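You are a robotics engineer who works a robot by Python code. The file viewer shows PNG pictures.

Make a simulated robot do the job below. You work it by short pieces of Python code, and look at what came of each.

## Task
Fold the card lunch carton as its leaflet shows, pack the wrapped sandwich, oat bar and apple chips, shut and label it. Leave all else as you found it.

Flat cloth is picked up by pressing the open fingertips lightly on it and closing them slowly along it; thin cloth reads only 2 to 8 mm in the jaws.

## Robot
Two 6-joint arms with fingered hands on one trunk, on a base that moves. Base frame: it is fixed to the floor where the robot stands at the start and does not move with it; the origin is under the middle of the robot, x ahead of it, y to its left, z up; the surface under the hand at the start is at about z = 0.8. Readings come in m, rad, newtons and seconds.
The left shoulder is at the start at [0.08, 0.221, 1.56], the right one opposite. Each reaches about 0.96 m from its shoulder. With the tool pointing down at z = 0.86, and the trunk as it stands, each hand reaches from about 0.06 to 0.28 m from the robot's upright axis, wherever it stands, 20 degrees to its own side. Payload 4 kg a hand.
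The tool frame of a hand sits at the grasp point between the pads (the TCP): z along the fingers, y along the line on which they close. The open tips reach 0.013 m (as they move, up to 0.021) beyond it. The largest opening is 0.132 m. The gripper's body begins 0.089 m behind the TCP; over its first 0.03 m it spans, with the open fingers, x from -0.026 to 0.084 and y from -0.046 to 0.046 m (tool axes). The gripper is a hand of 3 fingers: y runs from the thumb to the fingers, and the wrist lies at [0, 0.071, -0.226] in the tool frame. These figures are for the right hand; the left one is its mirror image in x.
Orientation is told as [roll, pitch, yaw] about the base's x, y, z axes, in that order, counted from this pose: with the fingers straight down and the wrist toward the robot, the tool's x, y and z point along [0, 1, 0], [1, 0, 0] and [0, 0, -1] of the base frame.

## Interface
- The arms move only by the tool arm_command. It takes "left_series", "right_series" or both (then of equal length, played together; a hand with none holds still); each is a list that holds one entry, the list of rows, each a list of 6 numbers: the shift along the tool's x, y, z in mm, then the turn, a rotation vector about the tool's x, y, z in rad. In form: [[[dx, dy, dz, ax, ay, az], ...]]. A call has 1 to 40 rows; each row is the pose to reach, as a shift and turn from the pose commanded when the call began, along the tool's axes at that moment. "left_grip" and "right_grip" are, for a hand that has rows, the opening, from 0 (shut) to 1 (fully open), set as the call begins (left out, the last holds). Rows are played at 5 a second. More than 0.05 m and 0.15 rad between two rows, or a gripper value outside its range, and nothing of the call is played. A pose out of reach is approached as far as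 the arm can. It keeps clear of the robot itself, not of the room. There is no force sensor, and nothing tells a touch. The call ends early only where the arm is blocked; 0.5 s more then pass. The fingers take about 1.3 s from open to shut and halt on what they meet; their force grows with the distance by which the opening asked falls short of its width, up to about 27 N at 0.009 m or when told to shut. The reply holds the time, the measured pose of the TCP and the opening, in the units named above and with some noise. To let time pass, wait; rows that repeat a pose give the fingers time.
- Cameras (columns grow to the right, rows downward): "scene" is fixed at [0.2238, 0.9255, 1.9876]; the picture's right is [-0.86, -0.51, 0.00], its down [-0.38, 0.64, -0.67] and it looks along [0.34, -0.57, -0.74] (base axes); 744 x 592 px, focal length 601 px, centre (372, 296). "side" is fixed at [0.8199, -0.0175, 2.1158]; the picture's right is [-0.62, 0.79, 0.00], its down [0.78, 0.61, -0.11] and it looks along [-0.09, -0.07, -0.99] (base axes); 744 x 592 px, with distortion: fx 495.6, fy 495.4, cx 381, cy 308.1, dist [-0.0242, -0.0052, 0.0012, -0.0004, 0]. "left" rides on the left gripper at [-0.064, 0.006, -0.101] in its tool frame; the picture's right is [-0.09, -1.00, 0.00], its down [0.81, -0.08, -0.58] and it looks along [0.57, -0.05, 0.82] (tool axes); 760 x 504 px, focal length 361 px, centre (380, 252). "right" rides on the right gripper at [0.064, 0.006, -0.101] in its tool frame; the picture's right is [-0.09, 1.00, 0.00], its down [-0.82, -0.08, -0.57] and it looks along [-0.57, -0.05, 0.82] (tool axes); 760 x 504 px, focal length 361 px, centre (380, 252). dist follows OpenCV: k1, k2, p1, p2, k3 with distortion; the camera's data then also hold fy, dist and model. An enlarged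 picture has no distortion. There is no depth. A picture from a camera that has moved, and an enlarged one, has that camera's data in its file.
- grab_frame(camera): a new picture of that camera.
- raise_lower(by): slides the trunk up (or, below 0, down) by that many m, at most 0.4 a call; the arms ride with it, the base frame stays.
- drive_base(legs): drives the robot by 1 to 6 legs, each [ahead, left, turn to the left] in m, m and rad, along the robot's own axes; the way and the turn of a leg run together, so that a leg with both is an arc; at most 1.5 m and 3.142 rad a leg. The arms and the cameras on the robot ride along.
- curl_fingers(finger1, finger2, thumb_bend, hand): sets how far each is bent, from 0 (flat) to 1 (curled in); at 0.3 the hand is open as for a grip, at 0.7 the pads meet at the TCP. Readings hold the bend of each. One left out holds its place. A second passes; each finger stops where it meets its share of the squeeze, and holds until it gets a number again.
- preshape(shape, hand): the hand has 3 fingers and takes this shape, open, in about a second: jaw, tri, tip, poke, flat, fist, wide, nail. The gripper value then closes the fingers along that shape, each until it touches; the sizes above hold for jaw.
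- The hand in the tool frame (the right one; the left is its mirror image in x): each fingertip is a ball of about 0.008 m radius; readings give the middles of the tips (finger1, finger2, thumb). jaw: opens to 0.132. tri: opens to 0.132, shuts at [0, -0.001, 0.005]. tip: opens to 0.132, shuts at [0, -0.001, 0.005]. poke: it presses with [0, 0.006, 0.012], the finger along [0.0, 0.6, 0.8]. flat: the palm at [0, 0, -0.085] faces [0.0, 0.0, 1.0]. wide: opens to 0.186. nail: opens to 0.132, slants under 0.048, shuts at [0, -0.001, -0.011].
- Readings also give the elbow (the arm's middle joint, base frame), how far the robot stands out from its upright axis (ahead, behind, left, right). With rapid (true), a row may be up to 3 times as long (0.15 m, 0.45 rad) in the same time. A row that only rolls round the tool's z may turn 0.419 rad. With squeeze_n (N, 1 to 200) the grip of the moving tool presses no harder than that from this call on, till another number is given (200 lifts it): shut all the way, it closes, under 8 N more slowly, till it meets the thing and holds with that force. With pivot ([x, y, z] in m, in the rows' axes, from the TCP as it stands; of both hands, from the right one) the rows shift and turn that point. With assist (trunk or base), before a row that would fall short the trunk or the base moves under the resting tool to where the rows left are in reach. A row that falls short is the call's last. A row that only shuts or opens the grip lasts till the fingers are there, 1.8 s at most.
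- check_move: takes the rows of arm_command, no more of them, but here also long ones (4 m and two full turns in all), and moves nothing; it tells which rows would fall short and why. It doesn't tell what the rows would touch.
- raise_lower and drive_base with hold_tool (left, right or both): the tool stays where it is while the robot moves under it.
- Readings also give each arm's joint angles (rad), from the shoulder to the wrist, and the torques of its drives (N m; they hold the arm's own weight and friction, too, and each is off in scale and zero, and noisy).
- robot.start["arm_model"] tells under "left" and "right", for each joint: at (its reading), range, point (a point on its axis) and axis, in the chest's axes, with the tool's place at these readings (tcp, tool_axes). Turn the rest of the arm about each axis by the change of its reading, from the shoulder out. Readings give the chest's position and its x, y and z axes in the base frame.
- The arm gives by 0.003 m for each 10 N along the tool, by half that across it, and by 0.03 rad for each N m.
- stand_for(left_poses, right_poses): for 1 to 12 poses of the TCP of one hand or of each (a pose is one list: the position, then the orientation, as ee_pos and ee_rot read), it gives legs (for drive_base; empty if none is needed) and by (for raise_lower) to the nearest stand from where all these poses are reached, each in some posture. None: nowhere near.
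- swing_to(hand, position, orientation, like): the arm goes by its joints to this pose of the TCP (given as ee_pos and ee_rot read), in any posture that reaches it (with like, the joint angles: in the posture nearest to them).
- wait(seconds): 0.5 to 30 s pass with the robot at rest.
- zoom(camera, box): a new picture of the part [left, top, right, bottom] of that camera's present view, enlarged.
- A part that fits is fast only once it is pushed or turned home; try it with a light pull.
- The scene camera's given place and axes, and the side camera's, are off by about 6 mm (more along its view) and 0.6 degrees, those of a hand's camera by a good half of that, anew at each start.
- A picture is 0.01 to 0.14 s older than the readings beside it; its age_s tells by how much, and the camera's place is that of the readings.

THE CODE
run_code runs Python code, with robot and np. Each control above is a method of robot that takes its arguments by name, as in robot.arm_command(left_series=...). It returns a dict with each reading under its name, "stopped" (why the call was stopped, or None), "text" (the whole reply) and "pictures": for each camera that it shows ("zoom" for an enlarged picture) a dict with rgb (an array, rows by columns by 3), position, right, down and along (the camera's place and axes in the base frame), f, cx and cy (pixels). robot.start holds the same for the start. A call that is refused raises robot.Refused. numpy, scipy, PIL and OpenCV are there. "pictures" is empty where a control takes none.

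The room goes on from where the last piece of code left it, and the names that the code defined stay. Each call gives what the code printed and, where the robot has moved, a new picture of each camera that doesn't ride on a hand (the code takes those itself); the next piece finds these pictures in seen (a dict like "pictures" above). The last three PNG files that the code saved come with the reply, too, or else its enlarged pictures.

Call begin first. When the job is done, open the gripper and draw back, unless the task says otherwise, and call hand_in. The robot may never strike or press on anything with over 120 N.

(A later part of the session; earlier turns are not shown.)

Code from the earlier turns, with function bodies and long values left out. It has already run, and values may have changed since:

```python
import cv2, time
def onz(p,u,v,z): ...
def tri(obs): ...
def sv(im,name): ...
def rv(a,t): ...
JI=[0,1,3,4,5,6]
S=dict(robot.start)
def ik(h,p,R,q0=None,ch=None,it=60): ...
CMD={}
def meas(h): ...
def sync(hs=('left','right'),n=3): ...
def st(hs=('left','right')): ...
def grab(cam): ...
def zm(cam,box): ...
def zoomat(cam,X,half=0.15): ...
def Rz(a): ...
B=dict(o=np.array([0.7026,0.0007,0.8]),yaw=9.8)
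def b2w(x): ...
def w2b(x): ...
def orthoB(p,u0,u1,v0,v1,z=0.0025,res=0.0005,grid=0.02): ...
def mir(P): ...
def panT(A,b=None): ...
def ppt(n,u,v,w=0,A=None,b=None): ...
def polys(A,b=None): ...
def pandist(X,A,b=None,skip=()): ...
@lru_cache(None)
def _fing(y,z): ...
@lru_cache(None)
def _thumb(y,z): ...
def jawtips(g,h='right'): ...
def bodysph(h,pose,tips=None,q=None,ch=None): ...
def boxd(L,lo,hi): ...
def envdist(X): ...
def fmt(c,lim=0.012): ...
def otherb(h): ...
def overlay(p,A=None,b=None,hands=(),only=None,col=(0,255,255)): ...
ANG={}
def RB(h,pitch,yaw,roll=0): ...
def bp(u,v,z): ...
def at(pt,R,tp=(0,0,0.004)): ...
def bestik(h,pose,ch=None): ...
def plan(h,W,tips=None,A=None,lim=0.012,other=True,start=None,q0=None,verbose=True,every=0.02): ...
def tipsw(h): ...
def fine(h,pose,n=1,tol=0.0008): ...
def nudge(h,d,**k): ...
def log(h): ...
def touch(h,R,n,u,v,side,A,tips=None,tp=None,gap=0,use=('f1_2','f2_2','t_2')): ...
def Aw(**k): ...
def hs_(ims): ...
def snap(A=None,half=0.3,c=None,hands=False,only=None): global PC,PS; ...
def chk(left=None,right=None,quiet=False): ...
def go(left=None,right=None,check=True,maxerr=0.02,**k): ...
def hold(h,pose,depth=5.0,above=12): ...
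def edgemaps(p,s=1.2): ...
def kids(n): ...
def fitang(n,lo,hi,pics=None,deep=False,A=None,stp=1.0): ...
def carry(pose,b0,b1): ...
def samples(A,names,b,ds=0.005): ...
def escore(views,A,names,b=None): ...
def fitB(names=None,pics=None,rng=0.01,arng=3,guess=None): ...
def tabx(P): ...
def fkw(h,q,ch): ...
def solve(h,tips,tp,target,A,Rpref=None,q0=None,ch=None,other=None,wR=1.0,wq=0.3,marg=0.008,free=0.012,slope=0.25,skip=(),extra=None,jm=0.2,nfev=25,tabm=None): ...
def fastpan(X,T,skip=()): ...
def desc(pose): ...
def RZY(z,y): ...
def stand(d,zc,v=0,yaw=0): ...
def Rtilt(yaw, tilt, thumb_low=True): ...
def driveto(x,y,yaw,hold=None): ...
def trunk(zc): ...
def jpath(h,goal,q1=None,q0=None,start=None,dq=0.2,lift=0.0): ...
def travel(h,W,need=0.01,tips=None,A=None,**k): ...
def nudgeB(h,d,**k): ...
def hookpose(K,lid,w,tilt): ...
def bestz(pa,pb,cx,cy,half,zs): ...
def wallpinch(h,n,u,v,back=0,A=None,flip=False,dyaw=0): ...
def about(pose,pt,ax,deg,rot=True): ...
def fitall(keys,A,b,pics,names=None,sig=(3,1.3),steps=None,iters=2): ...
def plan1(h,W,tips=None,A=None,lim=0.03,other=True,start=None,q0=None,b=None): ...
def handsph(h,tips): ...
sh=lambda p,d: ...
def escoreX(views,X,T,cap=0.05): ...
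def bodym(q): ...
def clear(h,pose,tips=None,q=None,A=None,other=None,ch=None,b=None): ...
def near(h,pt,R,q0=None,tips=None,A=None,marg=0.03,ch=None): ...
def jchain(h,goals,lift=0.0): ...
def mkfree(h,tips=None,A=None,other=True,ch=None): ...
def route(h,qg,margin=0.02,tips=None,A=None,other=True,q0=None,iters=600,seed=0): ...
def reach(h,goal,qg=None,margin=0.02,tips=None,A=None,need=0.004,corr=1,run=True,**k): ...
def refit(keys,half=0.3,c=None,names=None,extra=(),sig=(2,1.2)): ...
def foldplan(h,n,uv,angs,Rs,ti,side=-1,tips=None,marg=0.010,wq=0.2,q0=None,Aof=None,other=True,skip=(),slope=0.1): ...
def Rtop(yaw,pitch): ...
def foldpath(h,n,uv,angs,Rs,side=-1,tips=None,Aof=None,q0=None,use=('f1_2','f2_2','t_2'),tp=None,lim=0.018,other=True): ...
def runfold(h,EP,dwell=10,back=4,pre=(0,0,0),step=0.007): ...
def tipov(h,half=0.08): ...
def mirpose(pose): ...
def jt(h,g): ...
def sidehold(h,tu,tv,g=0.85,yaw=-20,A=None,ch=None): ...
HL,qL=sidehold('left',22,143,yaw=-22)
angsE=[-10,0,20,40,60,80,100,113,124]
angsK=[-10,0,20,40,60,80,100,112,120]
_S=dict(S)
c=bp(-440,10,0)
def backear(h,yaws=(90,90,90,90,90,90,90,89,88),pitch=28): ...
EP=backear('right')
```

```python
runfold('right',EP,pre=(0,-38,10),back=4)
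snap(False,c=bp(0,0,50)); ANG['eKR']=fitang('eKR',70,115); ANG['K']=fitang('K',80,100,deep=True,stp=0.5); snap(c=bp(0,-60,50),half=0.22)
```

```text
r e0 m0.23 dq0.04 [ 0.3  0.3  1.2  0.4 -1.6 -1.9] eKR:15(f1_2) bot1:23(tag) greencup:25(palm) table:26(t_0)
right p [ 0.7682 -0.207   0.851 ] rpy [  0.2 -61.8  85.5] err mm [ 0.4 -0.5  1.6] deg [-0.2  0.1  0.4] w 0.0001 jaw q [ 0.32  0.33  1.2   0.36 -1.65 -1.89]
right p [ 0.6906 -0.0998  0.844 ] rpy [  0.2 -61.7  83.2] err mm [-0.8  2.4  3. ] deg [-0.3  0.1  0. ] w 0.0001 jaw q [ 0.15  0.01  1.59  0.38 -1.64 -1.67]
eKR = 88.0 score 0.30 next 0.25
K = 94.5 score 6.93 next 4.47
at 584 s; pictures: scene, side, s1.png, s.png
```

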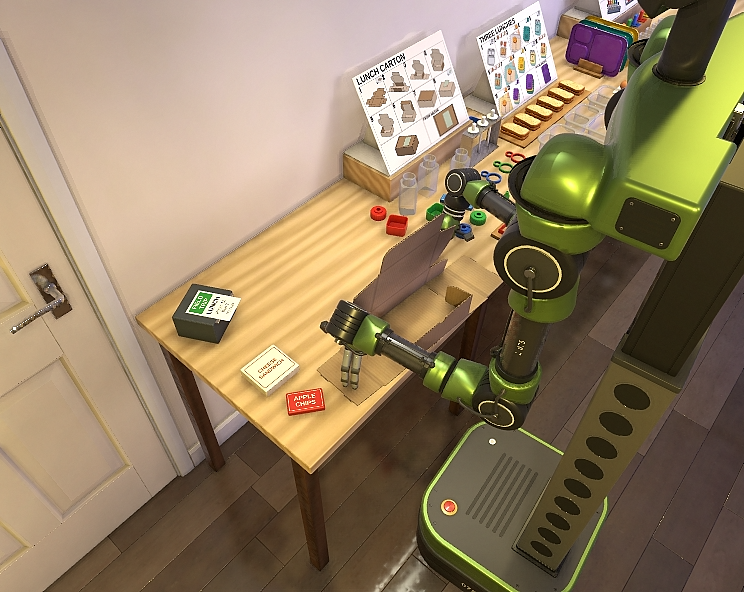

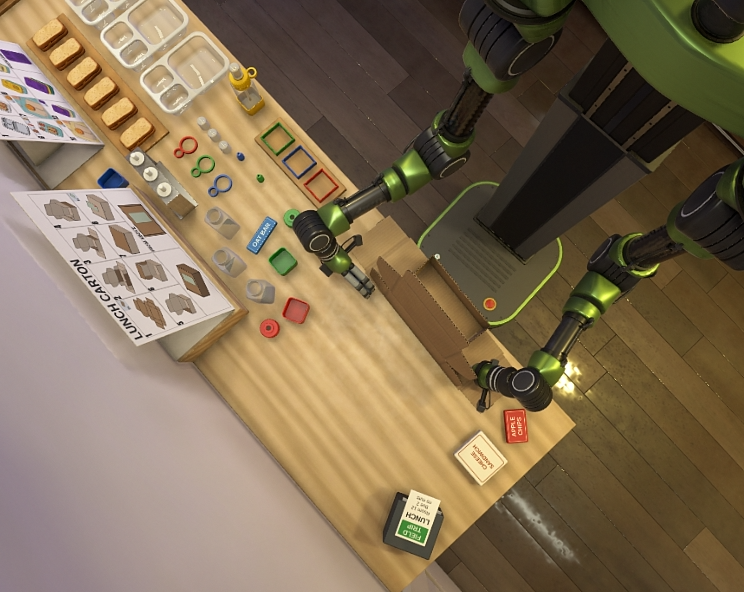

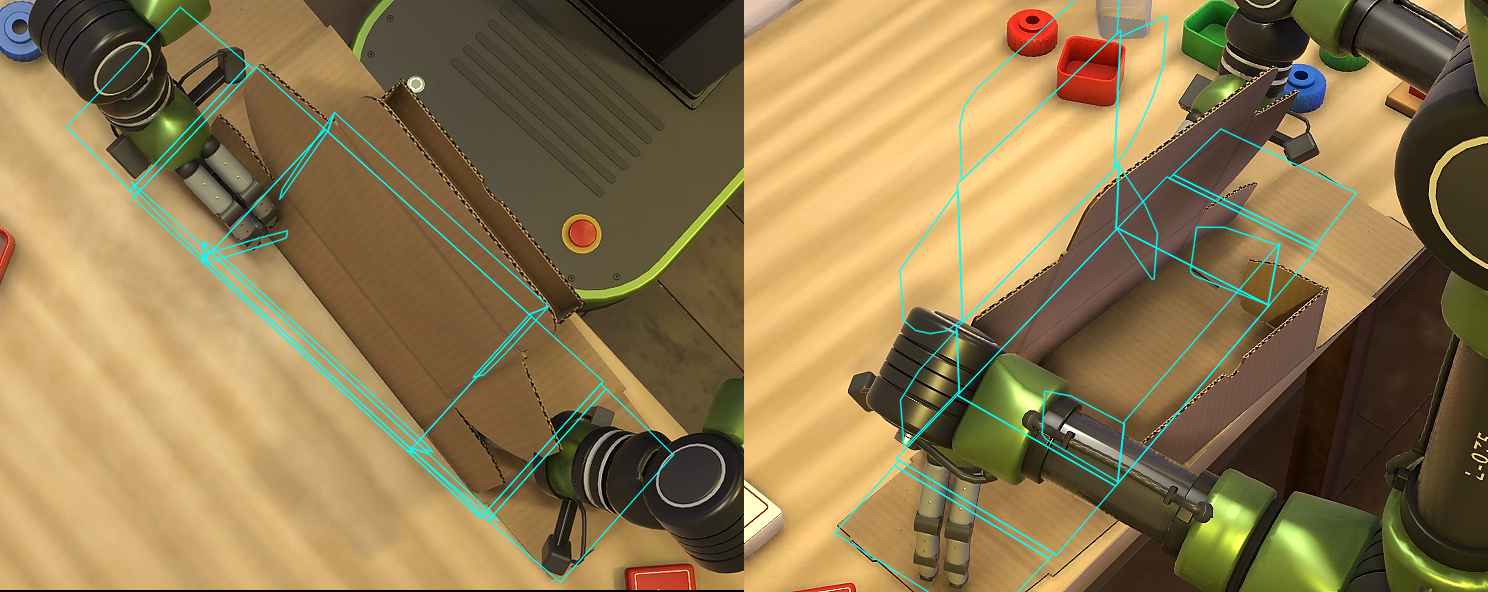

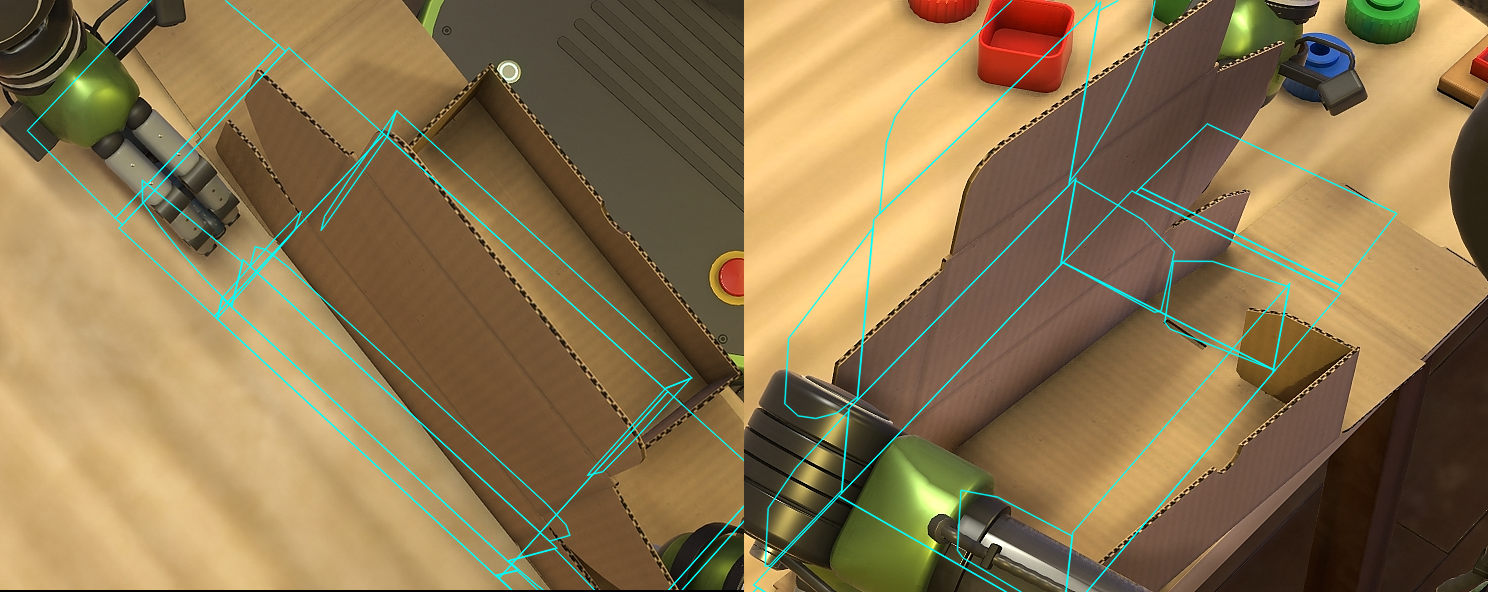

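```python
ANG['eKR']=0; ANG['K']=104
a=tri([(PS,492,66),(PC,1358-744,349)]); b=onz(PS,739,376,0.88); print(a,b)
d=b-a[0]; yaw=np.degrees(np.arctan2(-d[0],d[1])); o=(a[0]+b)/2+Rz(yaw)@[0.078,0,0]
B['o']=np.array([o[0],o[1],0.8]); B['yaw']=float(yaw); print(B)
go(right=(CMD['right'][0]+[0.02,-0.06,0.04],CMD['right'][1]),quiet=True)
snap(False,c=bp(0,0,50)); fitB(['base','F','SL','SR','iL','iR','eFL','eFR'],rng=0.005,arng=2); ANG['K']=fitang('K',90,120,deep=True,stp=0.5)
refit(['x','y','yaw','F','K','eKR','eFR','eFL'])
for n,(u,v) in dict(FL=(-77,118),FR=(-77,-118),SL=(-77,197),SR=(-77,-197),iL=(-71,282),iR=(-71,-282)).items(): print(n,np.round(tabx(bp(u,v,0))*1000))
print(fmt(clear('left',meas('left'),None,None),0.02))
```

```text
(array([ 0.53072816, -0.07367794,  0.88077461]), [0.0007459783608273236, 0.0007459783608274183]) [0.58735164 0.14828455 0.88      ]
{'o': array([0.63461938, 0.0180227 , 0.8       ]), 'yaw': -14.311135933750727}
B [634.9  13.1 -13.4] score 15.7
K = 100.5 score 20.95 next 13.55
score 23.1 [0.6344 0.014  0.8   ] yaw -13.8 [0 0] {'F': np.float64(90.1), 'K': np.float64(100.4), 'eKR': np.float64(1.3), 'eFR': np.float64(97.4), 'eFL': np.float64(89.1)}
FL [7.]
FR [-9.]
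SL [13.]
SR [-15.]
iL [25.]
iR [-15.]
SL:-1(t_2) iL:-0(f1_2) table:2(t_2) wL:9(palm) eKL:15(t_0)
at 589 s; pictures: scene, side, s.png
```

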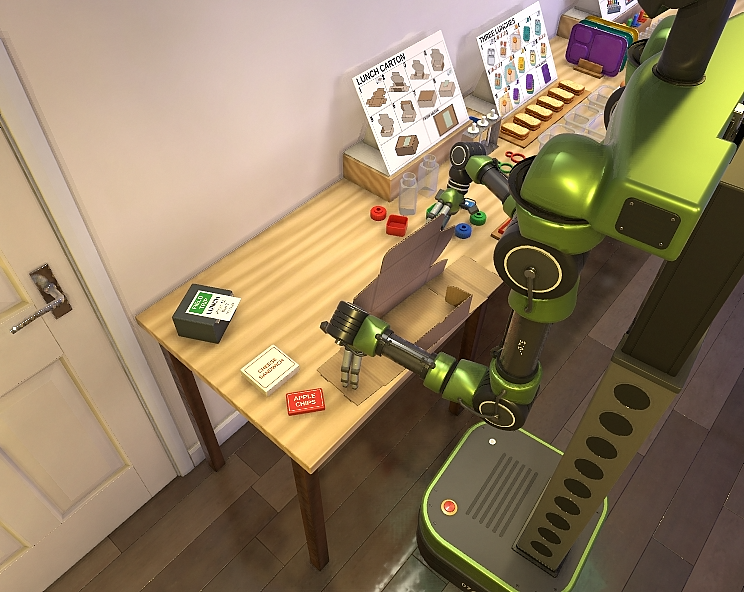

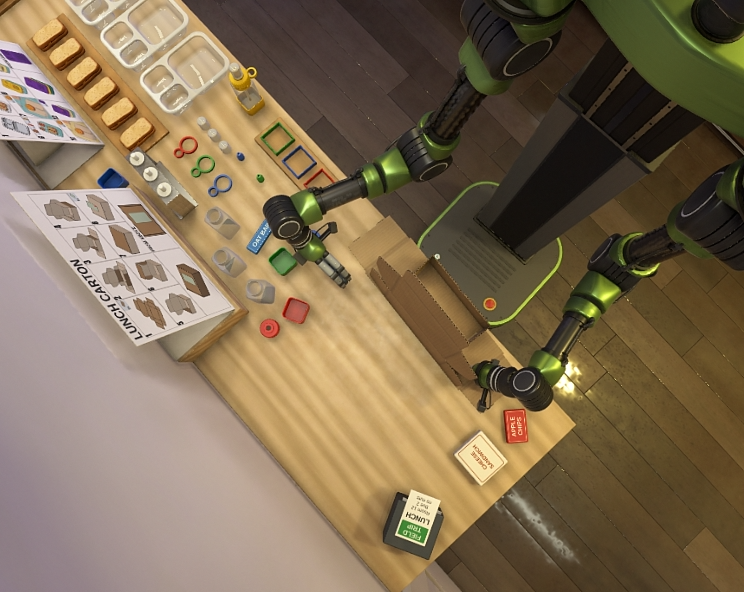

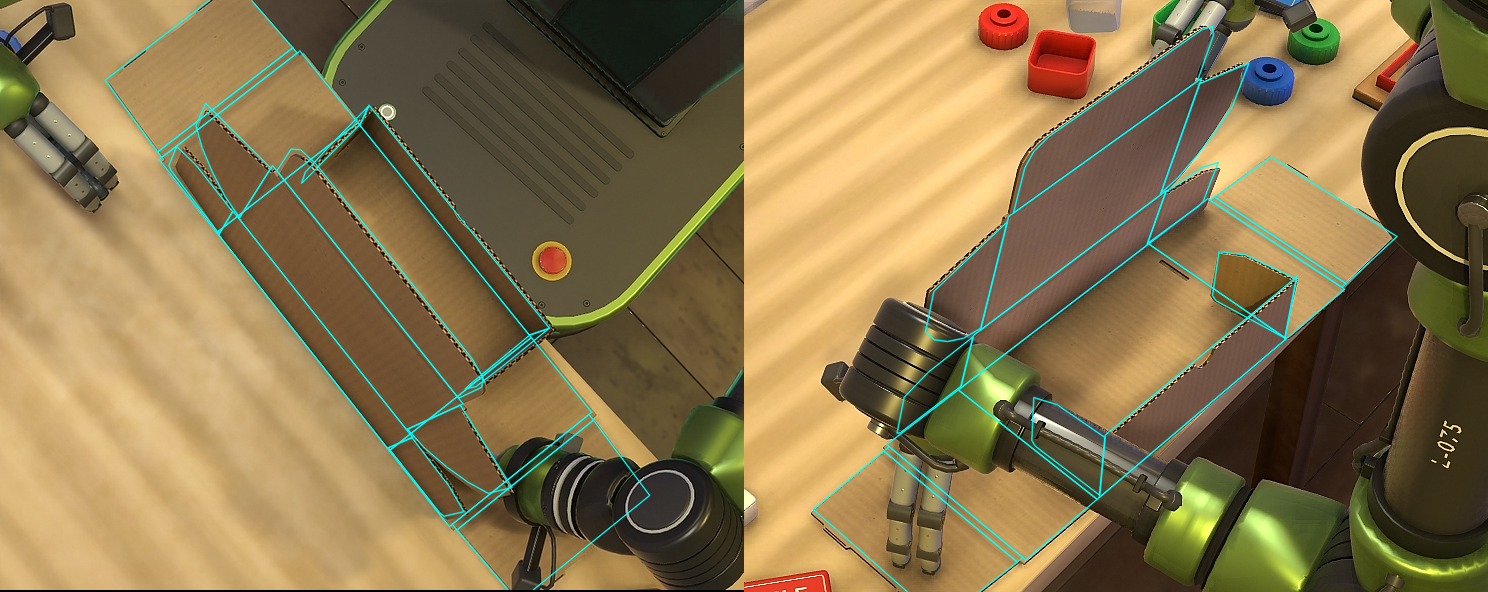

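```python
ANG['eKR']=0
Rb_=RZY([0.27,0.93,-0.25],[0,0.25,0.97])
PBr=foldpath('right','lid',(205,-80),[114,104,96,87],[Rb_]*4,side=1,Aof=lambda t:Aw(K=t))
reach('right',PBr[0][0],PBr[0][2])
go(right=[a[0] for a in PBr[1:]],step=0.006)
go(right=PBr[0][0],step=0.015,quiet=True)
snap(False,c=bp(0,0,50)); ANG['K']=fitang('K',80,105,deep=True,stp=0.5); snap(c=bp(0,0,50))
def inhold(h,tu,tv,g=0.85,pitch=66,yaw=0,A=None,ch=None):
    tips=jt(h,g); R=RB(h,pitch,yaw)
    # roll until thumb and lower finger are level
    for i in range(4):
        w=np.array(tips)@R.T; k=0 if w[0,2]<w[1,2] else 1; d=w[k]-w[2]
        ax=np.cross(d,[0,0,1.]); R=rv(ax,-np.arcsin(d[2]/np.linalg.norm(d)))@R
    pose=at(bp(tu,tv,10.3),R,tips[2]); q,e,m=bestik(h,pose,ch)
    print(h,'hold e%.0f m%.2f'%(e*1000,m),np.round(w2b(np.array(tips)@pose[1].T+pose[0])*1000).tolist(),np.round(q[JI],1),fmt(clear(h,pose,tips,q,A,None,ch),0.03))
    return pose,q
for pit in(75,68):
    for yw in(0,-15): HI,qI=inhold('left',5,-55,pitch=pit,yaw=yw)
```

```text
114 e0 m0.54 p[  0 -83 107] z[ 0.27  0.93 -0.25] y[0.   0.26 0.97] [ 0.2 -0.4  2.   0.6 -1.4 -1.4] body:-6(elbow) wR:-2(f2_0) lid:-1(f2_1) eFR:15(t_1) | rest -1(f2_1)
104 e0 m0.54 p[ 23 -83 120] z[ 0.27  0.93 -0.25] y[0.   0.26 0.97] [ 0.2 -0.4  2.   0.6 -1.5 -1.4] lid:0(f2_1) wR:1(f2_1) body:12(elbow) | rest 0(f2_1)
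96 e0 m0.52 p[ 42 -83 126] z[ 0.27  0.93 -0.25] y[0.   0.26 0.97] [ 0.2 -0.3  2.   0.6 -1.5 -1.3] lid:0(f2_2) wR:4(f2_1) | rest 2(f2_1)
87 e0 m0.50 p[ 62 -83 130] z[ 0.27  0.93 -0.25] y[0.   0.26 0.97] [ 0.2 -0.3  2.   0.6 -1.5 -1.3] lid:0(f2_2) wR:8(f2_1) | rest 5(f2_1)
r e0 m0.23 dq0.03 [ 0.2 -0.4  2.   0.6 -1.4 -1.4] wR:-11(f2_0) lid:-6(f1_2) body:-6(elbow) eKR:8(t_0) eFR:15(t_1) K:20(t_2) bot1:25(t_1)
Traceback (most recent call last):
  File "code82", line 4, in <module>
    reach('right',PBr[0][0],PBr[0][2])
    ~~~~~^^^^^^^^^^^^^^^^^^^^^^^^^^^^^
RuntimeError: path not clear
at 589 s; pictures: none, as the robot has not moved
```

```python
nudge('left',[0,0,14],quiet=True); sync('left',1); nudgeB('left',[-6,6,8],quiet=True)
c=bp(-465,0,0); print(c)
ch=(np.r_[c[:2],S['chest position'][2]],Rz(B['yaw']))
for h in('left','right'): print(h,ik(h,*CMD[h],None,ch))
driveto(c[0],c[1],B['yaw'],hold='both'); st()
HL,qL=sidehold('left',10,143,yaw=-20)
hold('left',HL,depth=6,above=14)
Rb_=RZY([0.2,0.95,-0.25],[0,0.25,0.97])
PBr=foldpath('right','lid',(205,-80),[112,104,96,87],[Rb_]*4,side=1,Aof=lambda t:Aw(K=t))
```

```text
[0.18272279 0.12463427 0.8       ]
left (array([ 0.14301798, -0.07228905,  0.        ,  1.79440997,  0.64101122,
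       -1.43998261,  1.97666654]), 8.886779467337603e-06, 0.567147392939735)
right (array([ 0.25443338,  0.57492029,  0.        ,  0.8904404 ,  0.34884875,
       -1.62548757, -1.99316567]), 6.668565219463207e-05, 0.3816424283961237)
drive None [0.1769, 0.1326, -0.23]
left p [0.6844 0.2172 0.8286] rpy [-3.000e-01  1.000e-01  1.071e+02] err mm [-0.  0.  0.] deg [-0.  0. -0.] w 0.1135 jaw q [ 0.11 -0.08  1.81  0.63 -1.43  2.  ]
right p [ 0.7192 -0.2126  0.8841] rpy [  1.1 -62.   84.3] err mm [-0.  0.  0.] deg [ 0. -0.  0.] w 0.0001 jaw q [ 0.27  0.56  0.94  0.35 -1.66 -1.99]
left hold e0 m0.49 [[-23.0, 269.0, 9.0], [-45.0, 260.0, 9.0], [10.0, 143.0, 10.0]] [ 0.1 -0.1  1.7  0.7 -1.5  1.8] iL:-1(f1_2) SL:-1(t_2) table:1(f1_2) base:17(t_2) eFL:21(t_2)
left p [0.6708 0.217  0.8262] rpy [-0.1 -0.1 95.8] err mm [-0.3  2.3 -2.1] deg [ 0.1 -0.  -0.4] w 0.1135 jaw q [ 0.12 -0.08  1.8   0.68 -1.55  1.84]
cmd z 8.3 meas 14.7 tips [[-22.3, 269.6, 10.3], [-44.9, 261.8, 9.9], [10.3, 143.9, 10.2]] tq [ 0.56  0.64  0.45 -0.28  0.36 -0.01]
112 e0 m0.41 p[  4 -83 110] z[ 0.2   0.95 -0.25] y[0.   0.25 0.97] [ 0.2 -0.1  1.7  0.6 -1.6 -1.5] wR:-4(f2_0) lid:-2(f2_1) | rest -2(f2_1)
104 e0 m0.39 p[ 22 -83 119] z[ 0.2   0.95 -0.25] y[0.   0.25 0.97] [ 0.2 -0.   1.7  0.6 -1.6 -1.5] wR:-1(f2_0) lid:-0(f2_1) | rest -0(f2_1)
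96 e0 m0.38 p[ 42 -83 126] z[ 0.2   0.95 -0.25] y[0.   0.25 0.97] [ 0.2  0.   1.7  0.6 -1.6 -1.5] lid:-0(f2_2) wR:2(f2_1) | rest 0(f2_1)
87 e0 m0.39 p[ 62 -83 130] z[ 0.2   0.95 -0.25] y[0.   0.25 0.97] [ 0.2  0.1  1.6  0.6 -1.6 -1.5] lid:-0(f2_2) wR:7(f2_1) | rest 4(f2_1)
at 603 s; pictures: scene, side
```

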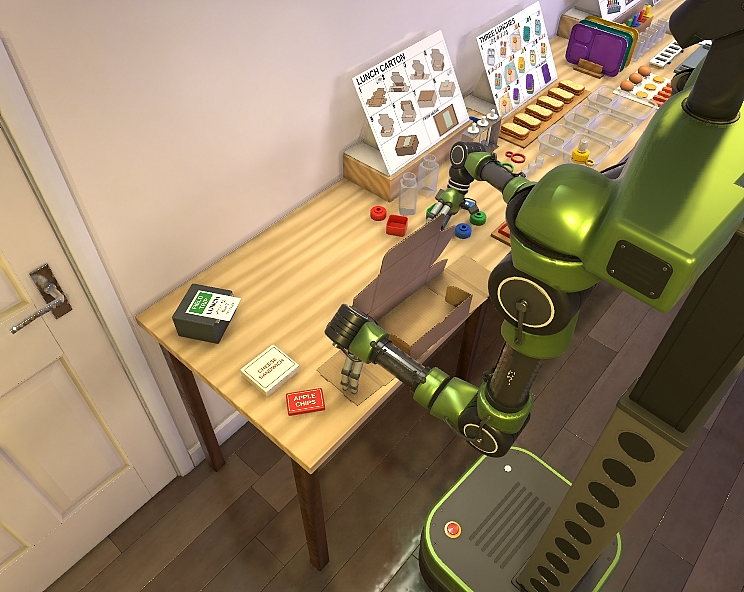

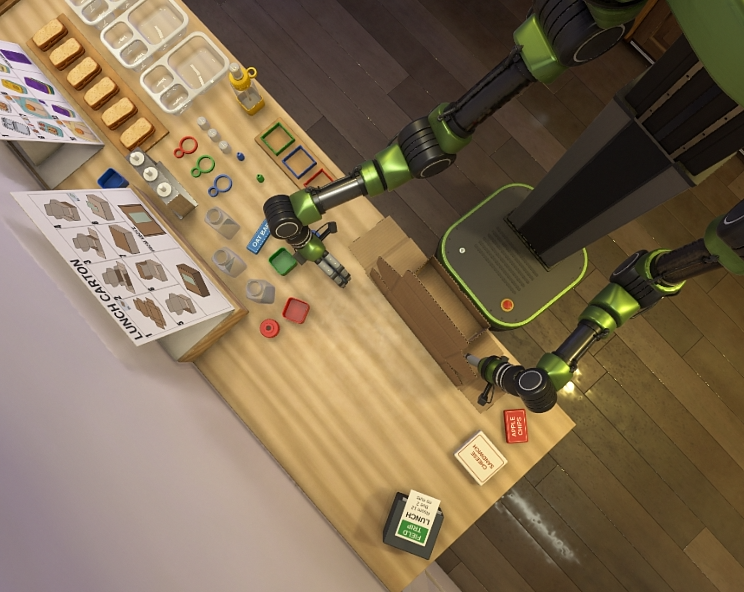

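```python
PBr=foldpath('right','lid',(205,-80),[114,104,96,86],[Rb_]*4,side=1,Aof=lambda t:Aw(K=t))
reach('right',PBr[0][0],PBr[0][2])
go(right=[a[0] for a in PBr[1:]],step=0.006)
go(right=PBr[0][0],step=0.015,quiet=True)
reach('right',near('right',bp(0,-270,120),Rtop(80,25)),corr=0)
snap(False,c=bp(0,0,50)); ANG['K']=fitang('K',80,105,deep=True,stp=0.5); refit(['x','y','yaw','K','F'])
for pit in(75,68):
    for yw in(0,-15): HI,qI=inhold('left',5,-55,pitch=pit,yaw=yw)
```

```text
114 e0 m0.41 p[ -1 -83 107] z[ 0.2   0.95 -0.25] y[0.   0.25 0.97] [ 0.2 -0.1  1.7  0.6 -1.6 -1.5] wR:-4(f2_0) lid:-2(f2_1) eFR:15(t_1) | rest -2(f2_1)
104 e0 m0.39 p[ 22 -83 119] z[ 0.2   0.95 -0.25] y[0.   0.25 0.97] [ 0.2 -0.   1.7  0.6 -1.6 -1.5] wR:-1(f2_0) lid:-0(f2_1) | rest -0(f2_1)
96 e0 m0.38 p[ 42 -83 126] z[ 0.2   0.95 -0.25] y[0.   0.25 0.97] [ 0.2  0.   1.7  0.6 -1.6 -1.5] lid:-0(f2_2) wR:2(f2_1) | rest 0(f2_1)
86 e0 m0.39 p[ 65 -83 130] z[ 0.2   0.95 -0.25] y[0.   0.25 0.97] [ 0.2  0.1  1.6  0.6 -1.6 -1.5] lid:0(f2_2) wR:7(f2_1) | rest 4(f2_1)
r e0 m0.31 dq0.09 [ 0.2 -0.1  1.7  0.6 -1.6 -1.5] eFR:15(t_1) eKR:22(f1_2)
right p [ 0.613  -0.0667  0.9064] rpy [-11.8 -75.4  76.2] err mm [-1.  -0.1 -0.3] deg [ 0.1 -0.2 -0.3] w 0.0001 jaw q [ 0.2  -0.1   1.76  0.62 -1.6  -1.54]
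right p [ 0.6771 -0.0831  0.9301] rpy [-11.8 -75.3  76.2] err mm [-0.2 -1.   0.1] deg [ 0.  -0.1 -0.3] w 0.0001 jaw q [ 0.17  0.08  1.64  0.62 -1.62 -1.49]
r e0 m0.30 dq0.03 [ 0.6 -0.   1.8  0.5 -1.7 -1.9] eFR:22(t_1) wR:25(f2_2)
K = 86.5 score 13.85 next 7.83
score 21.8 [0.6347 0.0129 0.8   ] yaw -13.8 [0 0] {'K': np.float64(87.1), 'F': np.float64(89.8)}
Traceback (most recent call last):
  File "code84", line 8, in <module>
    for yw in(0,-15): HI,qI=inhold('left',5,-55,pitch=pit,yaw=yw)
                            ^^^^^^
NameError: name 'inhold' is not defined
at 620 s; pictures: scene, side, s.png
```

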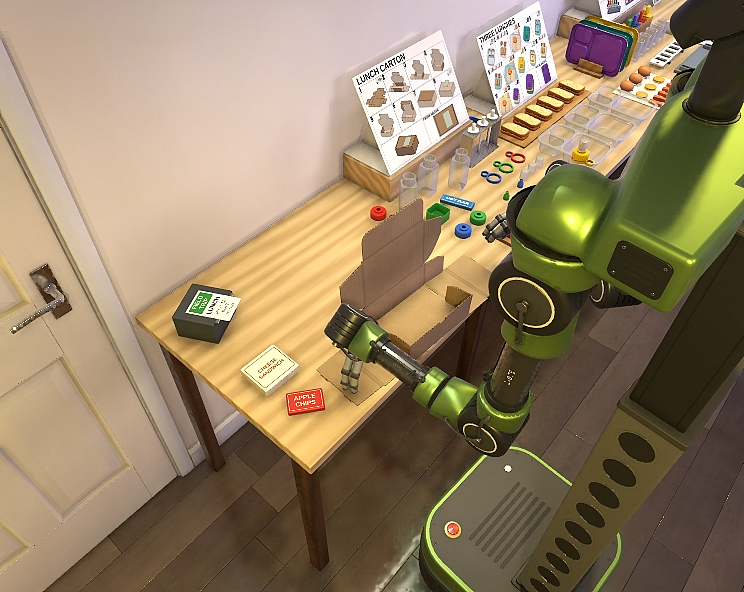

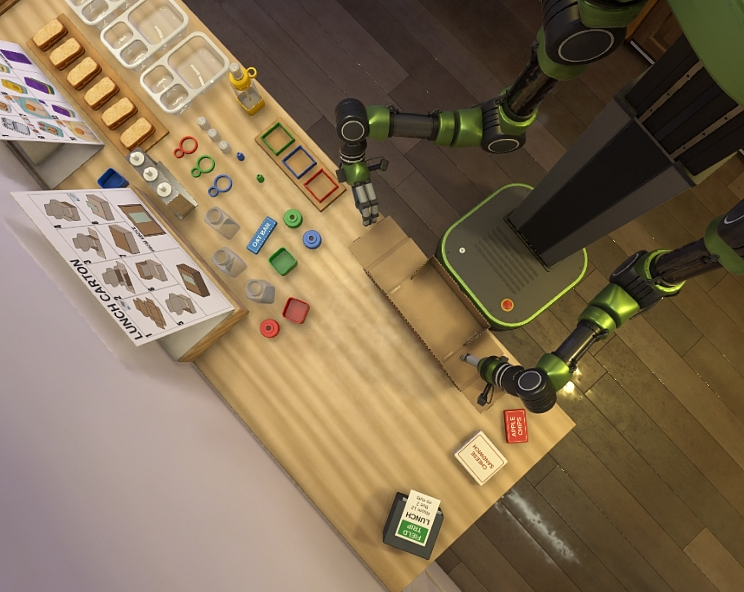

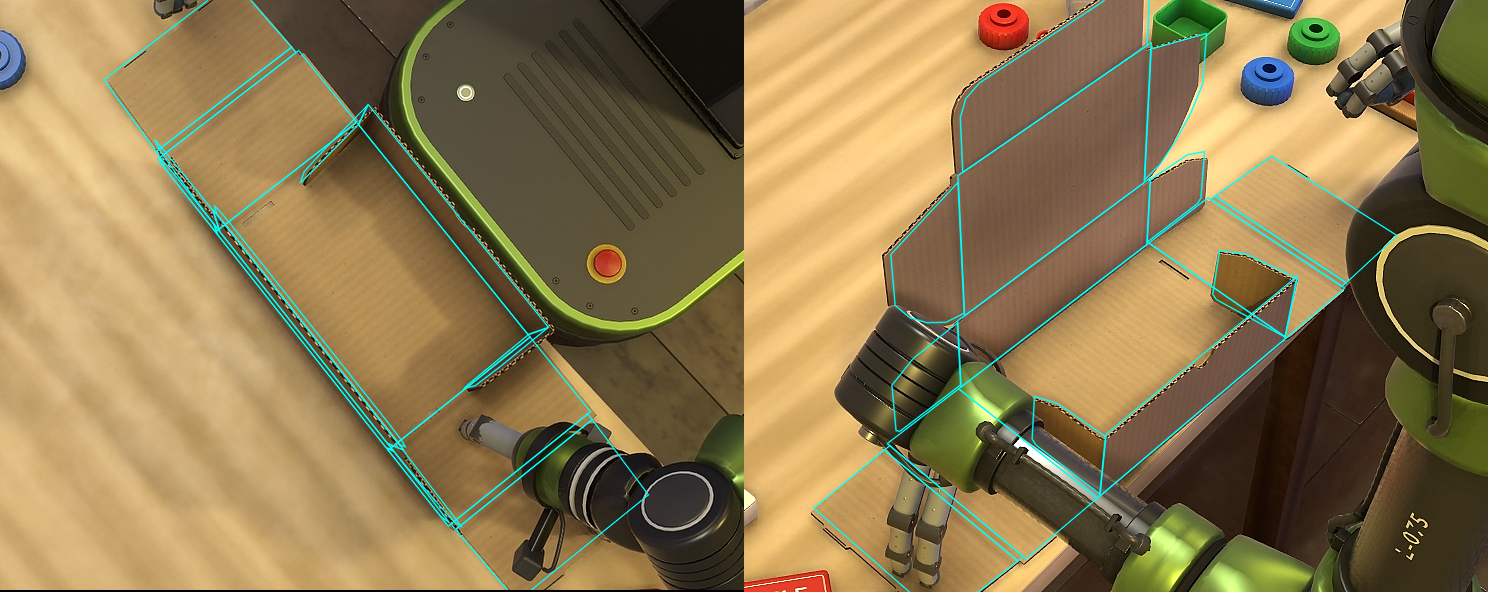

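```python
def inhold(h,tu,tv,g=0.85,pitch=66,yaw=0,A=None,ch=None):
    tips=jt(h,g); R=RB(h,pitch,yaw)
    for i in range(4):
        w=np.array(tips)@R.T; k=0 if w[0,2]<w[1,2] else 1; d=w[k]-w[2]
        ax=np.cross(d,[0,0,1.]); R=rv(ax,-np.arcsin(d[2]/np.linalg.norm(d)))@R
    pose=at(bp(tu,tv,10.3),R,tips[2]); q,e,m=bestik(h,pose,ch)
    print(h,'hold e%.0f m%.2f'%(e*1000,m),np.round(w2b(np.array(tips)@pose[1].T+pose[0])*1000).tolist(),np.round(q[JI],1),fmt(clear(h,pose,tips,q,A,None,ch),0.03))
    return pose,q
def checkB(z=0.0024,v=0.30,name='a.png'):
    ims=[]
    for cam in('side','scene'):
        row=[]
        for s in(1,-1):
            p=zoomat(cam,bp(0,s*v*600,0),0.17); im=orthoB(p,-0.095,0.095,*( (0.06,v) if s>0 else (-v,-0.06)),z=z,res=0.0004,grid=0)
            y1=v if s>0 else -0.06
            def px(u,vv): return (int(round((y1-vv/1000)/0.0004)),int(round((0.095-u/1000)/0.0004)))
            for uu in(41,-41): cv2.rectangle(im,px(uu+16,s*109.3),px(uu-16,s*113.9),(0,255,255),1)
            for P_ in([(77,117.3),(77,197.3),(74,197.3),(71,280.6),(-71,280.6),(-74,197.3),(-77,197.3),(-77,117.3)],):
                cv2.polylines(im,[np.array([px(a,s*b) for a,b in P_])],False,(0,255,255),1)
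            row.append(im)
        ims.append(hs_(row))
    sv(np.vstack(ims),name)
B['o']=bp(-0.5,3,0); checkB()
for pit in(75,68):
    for yw in(0,-15): HI,qI=inhold('left',5,-55,pitch=pit,yaw=yw)
```

```text
left hold e0 m0.79 [[17.0, 74.0, 16.0], [-6.0, 74.0, 10.0], [5.0, -55.0, 10.0]] [-0.4 -0.   1.7  0.5 -1.2  1.8] base:-1(t_2) table:2(t_2) lid:19(cam)
left hold e0 m0.62 [[50.0, 67.0, 16.0], [28.0, 73.0, 10.0], [5.0, -55.0, 10.0]] [-0.4  0.   1.6  0.7 -1.4  1.5] base:-1(t_2) table:2(t_2) lid:3(cam) K:19(f1_2)
left hold e0 m0.82 [[17.0, 74.0, 19.0], [-6.0, 74.0, 10.0], [5.0, -55.0, 10.0]] [-0.5 -0.1  1.7  0.5 -1.1  1.8] base:-1(t_2) table:2(t_2) F:28(palm)
left hold e0 m0.73 [[50.0, 67.0, 19.0], [28.0, 73.0, 10.0], [5.0, -55.0, 10.0]] [-0.4 -0.   1.7  0.7 -1.3  1.5] base:-1(t_2) table:2(t_2) lid:19(cam) K:19(f1_2)
at 622 s; pictures: a.png
```

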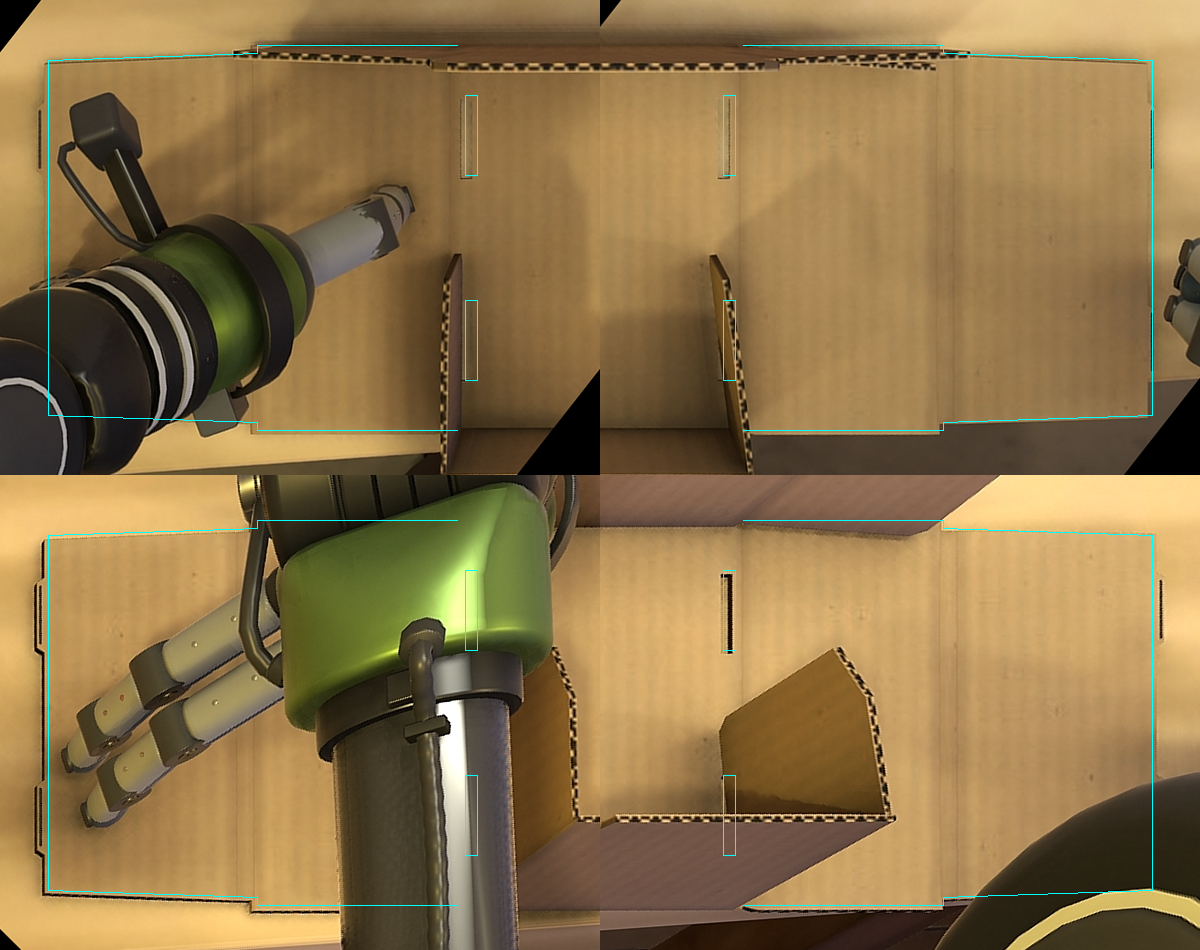

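```python
B['o']=bp(-0.7,1.5,0); ANG['K']=87
HI,qI=inhold('left',2,-52,pitch=72,yaw=0)
nudge('left',[0,0,14],quiet=True); sync('left',1); nudgeB('left',[-4,6,15],quiet=True)
reach('left',sh(HI,[0,0,30]),qI,corr=0,margin=0.015)
hold('left',HI,depth=7)
def earpinch(h,n,phi,yaw,pitch,r=57,hh=42,back=0,K=None):
    s=1 if n[-1]=='L' else -1; A=Aw(**{n:phi}); 
    if K is not None: A['K']=K
    R=RB(h,pitch,-s*yaw); c=ppt(n,77+hh,s*(114.7+r),0,A)
    return at(c-R[:,2]*back/1000,R),A
for yaw,pit in[(85,20),(75,20),(65,20),(75,30)]:
    pose,A=earpinch('right','eKR',0,yaw,pit); q,e,m=bestik('right',pose); print(yaw,pit,'e%.0f m%.2f'%(e*1000,m),np.round(q[JI],1),fmt(clear('right',pose,jt('right',0.05),q,A),0.02))
pose,A=earpinch('right','eKR',62,40,20); q,e,m=bestik('right',pose); print('e%.0f m%.2f'%(e*1000,m),np.round(q[JI],1),fmt(clear('right',pose,jt('right',0.05),q,A,otherb('right')),0.02))
```

```text
left hold e0 m0.83 [[14.0, 77.0, 18.0], [-9.0, 77.0, 10.0], [2.0, -52.0, 10.0]] [-0.4 -0.1  1.7  0.5 -1.2  1.8] base:-1(t_2) table:2(t_2) eFL:28(f2_1) lid:29(cam)
l e0 m0.44 dq0.04 [-0.4 -0.1  1.8  0.5 -1.2  1.8] lid:16(t_2) eFL:16(f2_2) wL:18(t_2) tuck:24(cam) SL:27(t_2) iL:28(f1_2) table:29(t_2) base:29(t_2)
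left p [0.6382 0.0298 0.8309] rpy [-17.9  -1.8  75.9] err mm [-0.1  0.4  2.5] deg [-0.2 -0.1 -0.3] w 0.1124 jaw q [-0.44 -0.08  1.78  0.53 -1.2   1.81]
cmd z 9.4 meas 18.7 tips [[14.7, 77.3, 19.1], [-7.5, 78.5, 11.7], [2.7, -51.8, 13.0]] tq [-0.02 -1.13  2.15  0.14 -0.3   0.35]
85 20 e17 m0.00 [ 0.3  0.6  0.4  0.7 -2.  -0.7] eKR:2(t_2)
75 20 e33 m0.00 [ 0.4  0.6  0.5  0.9 -2.  -0.6] eKR:2(t_2)
65 20 e21 m0.00 [ 0.4  0.4  0.8  1.  -2.  -0.4] eKR:1(f2_2)
75 30 e54 m0.00 [ 0.3  0.4  0.8  0.8 -2.  -0.3] eKR:2(f2_2)
e0 m0.28 [ 0.4 -0.1  1.5  1.3 -1.7 -0.1] eKR:1(f1_2) eFR:17(t_0)
at 638 s; pictures: scene, side
```

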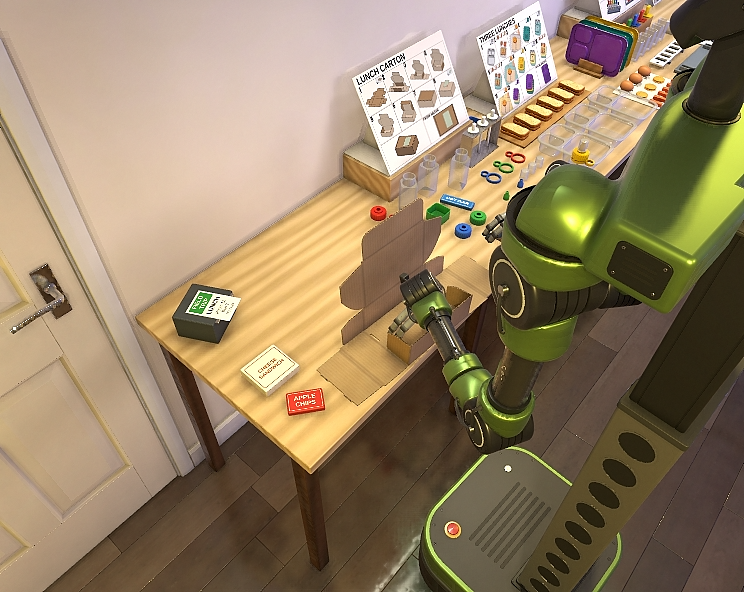

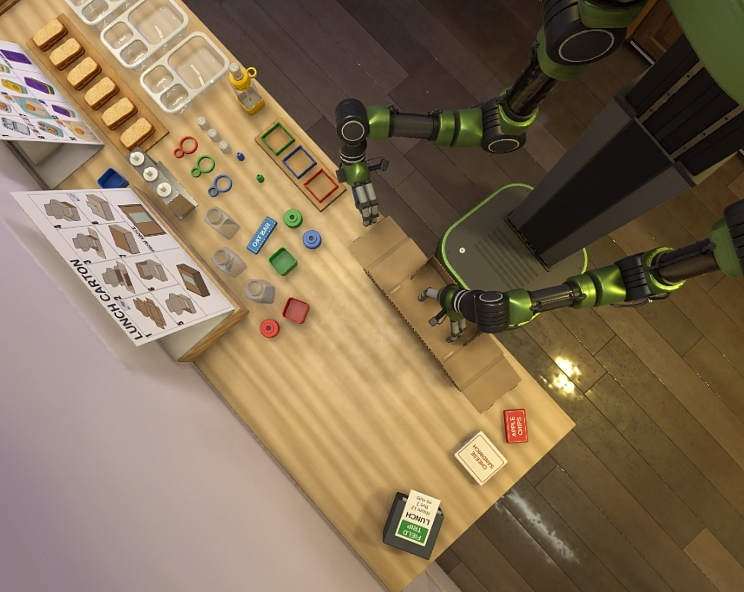

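```python
def earpinch(h,n,phi,yaw,pitch,r=57,hh=42,back=0,K=None,roll=180):
    s=1 if n[-1]=='L' else -1; A=Aw(**{n:phi}); 
    if K is not None: A['K']=K
    R=RB(h,pitch,-s*yaw,roll); c=ppt(n,77+hh,s*(114.7+r),0,A)
    return at(c-R[:,2]*back/1000,R),A
for pit in(35,45,55):
  for phi,yaw in[(0,90),(0,78),(30,62),(62,45)]:
    pose,A=earpinch('right','eKR',phi,yaw,pit); q,e,m=bestik('right',pose); print(pit,phi,yaw,'e%.0f m%.2f'%(e*1000,m),np.round(q[JI],1),fmt(clear('right',pose,jt('right',0.05),q,A,otherb('right')),0.02))
```

```text
35 0 90 e0 m0.17 [ 0.3  0.1  1.3  1.1 -1.1  2.8] eKR:2(f1_2) bluecap:18(cam)
35 0 78 e0 m0.03 [ 0.3  0.   1.5  1.1 -0.9  3. ] eKR:1(f2_2)
35 30 62 e9 m0.00 [ 0.3 -0.2  1.7  0.9 -0.6 -3. ] eKR:2(f1_2)
35 62 45 e0 m0.73 [ 0.  -0.4  1.8  0.  -0.3 -2. ] eKR:0(f1_2) body:9(elbow) eFR:13(f2_1)
45 0 90 e0 m0.09 [ 0.3  0.1  1.5  0.9 -1.1  2.9] eKR:2(t_2)
45 0 78 e33 m0.00 [ 0.3 -0.   1.6  0.8 -0.9  3. ] eKR:1(f2_2)
45 30 62 e0 m0.22 [ 0.2 -0.2  1.8  0.5 -0.7 -2.8] eKR:2(f1_2)
45 62 45 e0 m0.67 [-0.  -0.3  1.9 -0.2 -0.6 -1.9] eKR:-0(f1_2) eFR:12(f2_1)
55 0 90 e0 m0.01 [ 0.2  0.1  1.6  0.7 -1.1  3. ] eKR:2(t_2)
55 0 78 e15 m0.00 [ 0.2 -0.   1.7  0.5 -0.9 -3. ] eKR:1(f2_2)
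55 30 62 e0 m0.41 [ 0.1 -0.2  1.8  0.2 -0.8 -2.6] eKR:2(f1_2)
55 62 45 e0 m0.64 [-0.1 -0.3  1.9 -0.3 -0.8 -1.9] eKR:-1(f1_2) eFR:12(f2_1)
at 638 s; pictures: none, as the robot has not moved
```

```python
for d,v in[(0.465,-0.12),(0.465,-0.2),(0.42,-0.2),(0.42,-0.26)]:
    ch=stand(d,S['chest position'][2],v); o=[]
    for phi,yaw,back in[(0,82,45),(0,82,0),(30,62,0),(62,42,0)]:
        pose,A=earpinch('right','eKR',phi,yaw,20,roll=0,back=back); q,e,m=bestik('right',pose,ch); o.append('e%.0f m%.2f b%.0f'%(e*1000,m,bodym(q)*1000))
    ql,e,m=ik('left',*CMD['left'],None,ch); print(d,v,o,'left e%.0f m%.2f b%.0f'%(e*1000,m,bodym(ql)*1000),np.round(ql[JI],1),np.round(ch[0],3))
```

```text
0.465 -0.12 ['e46 m0.00 b254', 'e1 m0.00 b270', 'e0 m0.18 b144', 'e0 m0.61 b65'] left e0 m0.66 b80 [-0.1 -0.2  1.8  0.7 -1.3  1.5] [0.154 0.012 1.415]
0.465 -0.2 ['e4 m0.00 b242', 'e0 m0.11 b280', 'e0 m0.36 b166', 'e0 m0.85 b143'] left e0 m0.51 b63 [ 0.2 -0.2  1.8  0.7 -1.5  1.3] [ 0.135 -0.066  1.415]
0.42 -0.2 ['e22 m0.00 b190', 'e0 m0.05 b219', 'e0 m0.36 b130', 'e0 m0.90 b121'] left e0 m0.50 b28 [ 0.2 -0.3  1.9  0.7 -1.5  1.3] [ 0.179 -0.077  1.415]
0.42 -0.26 ['e0 m0.06 b218', 'e0 m0.17 b262', 'e0 m0.52 b183', 'e0 m0.98 b192'] left e0 m0.36 b42 [ 0.4 -0.2  1.9  0.7 -1.6  1.1] [ 0.165 -0.135  1.415]
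at 638 s; pictures: none, as the robot has not moved
```

```python
def lowear(h,angs,r=57,hh=15):
    s=1 if h=='left' else -1; Rs=[]
    for t in angs:
        lean=np.interp(t,[0,40,70],[0.17,0.08,0.0]); Rs.append(RZY([-lean,-s*0.64,-0.76],[0,-s*0.76,0.64]))
    return foldpath(h,'eK'+('L' if s>0 else 'R'),[(77+hh,s*(114.7+np.interp(t,[60,120],[r-4,r-7]))) for t in angs],angs,Rs)
EP=lowear('right',[-10,0,10,20,32,45,60,80,100,112,121])
```

```text
-10 e0 m0.38 p[ 108 -166   16] z[-0.17  0.63 -0.75] y[-0.    0.76  0.64] [ 0.1  0.5  1.  -0.  -1.6 -1.7] eKR:0(f1_2) table:5(t_2) SR:15(f1_2) | rest 1(f1_1)
0 e0 m0.36 p[  99 -170   17] z[-0.17  0.63 -0.75] y[-0.    0.76  0.64] [ 0.1  0.4  1.1 -0.  -1.6 -1.8] eKR:0(f1_2) table:6(t_2) SR:9(f1_2) | rest 1(f1_1)
10 e0 m0.35 p[  90 -173   17] z[-0.15  0.64 -0.76] y[-0.    0.76  0.64] [ 0.1  0.4  1.2 -0.  -1.7 -1.8] eKR:0(f1_1) SR:6(f1_2) table:6(t_2) pR:16(t_2) iR:17(t_2) | rest 0(f1_1)
20 e0 m0.34 p[  80 -174   18] z[-0.12  0.64 -0.76] y[-0.    0.76  0.64] [ 0.1  0.3  1.2 -0.  -1.7 -1.7] eKR:0(f1_1) SR:5(t_2) table:7(t_2) pR:10(t_2) iR:12(t_2) | rest 0(f1_1)
32 e0 m0.34 p[  68 -173   18] z[-0.1   0.64 -0.76] y[-0.    0.76  0.64] [ 0.1  0.3  1.3 -0.  -1.7 -1.7] eKR:0(f1_1) SR:5(t_2) table:8(t_2) pR:9(t_2) iR:11(t_1) | rest 0(f1_1)
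45 e0 m0.33 p[  55 -169   19] z[-0.07  0.64 -0.76] y[-0.    0.76  0.64] [ 0.1  0.2  1.4 -0.  -1.7 -1.7] eKR:-0(f1_1) SR:6(t_2) table:8(t_2) pR:11(t_2) iR:12(t_1) | rest -0(f1_1)
60 e0 m0.34 p[  41 -160   20] z[-0.03  0.64 -0.76] y[-0.    0.76  0.64] [ 0.1  0.2  1.5 -0.  -1.7 -1.7] eKR:0(f1_1) SR:7(t_2) table:9(t_2) pR:13(t_1) iR:14(t_1) | rest 0(f1_1)
80 e0 m0.35 p[  29 -141   20] z[ 0.    0.64 -0.76] y[-0.    0.76  0.64] [ 0.   0.1  1.6  0.  -1.7 -1.6] eKR:0(f1_1) SR:7(t_2) table:10(t_2) pR:17(t_0) base:17(f2_2) iR:17(t_0) | rest 0(f1_1)
100 e0 m0.34 p[  25 -124   21] z[ 0.    0.64 -0.76] y[-0.    0.76  0.64] [-0.   0.1  1.6  0.  -1.7 -1.6] eKR:-0(f2_1) SR:7(t_2) base:8(t_2) table:10(t_2) eFR:13(f1_1) | rest -0(f2_1)
112 e0 m0.34 p[  25 -115   21] z[ 0.    0.64 -0.76] y[-0.    0.76  0.64] [-0.   0.1  1.6  0.  -1.7 -1.5] eKR:0(f2_1) base:7(t_2) SR:8(t_2) eFR:8(f1_1) table:10(t_2) | rest 0(f2_1)
121 e0 m0.34 p[  25 -108   20] z[ 0.    0.64 -0.76] y[-0.    0.76  0.64] [-0.   0.1  1.6  0.  -1.7 -1.5] eKR:-0(f2_1) base:7(t_2) eFR:8(f1_1) SR:9(t_2) table:10(t_2) wR:14(tag) | rest -0(f2_1)
at 638 s; pictures: none, as the robot has not moved
```

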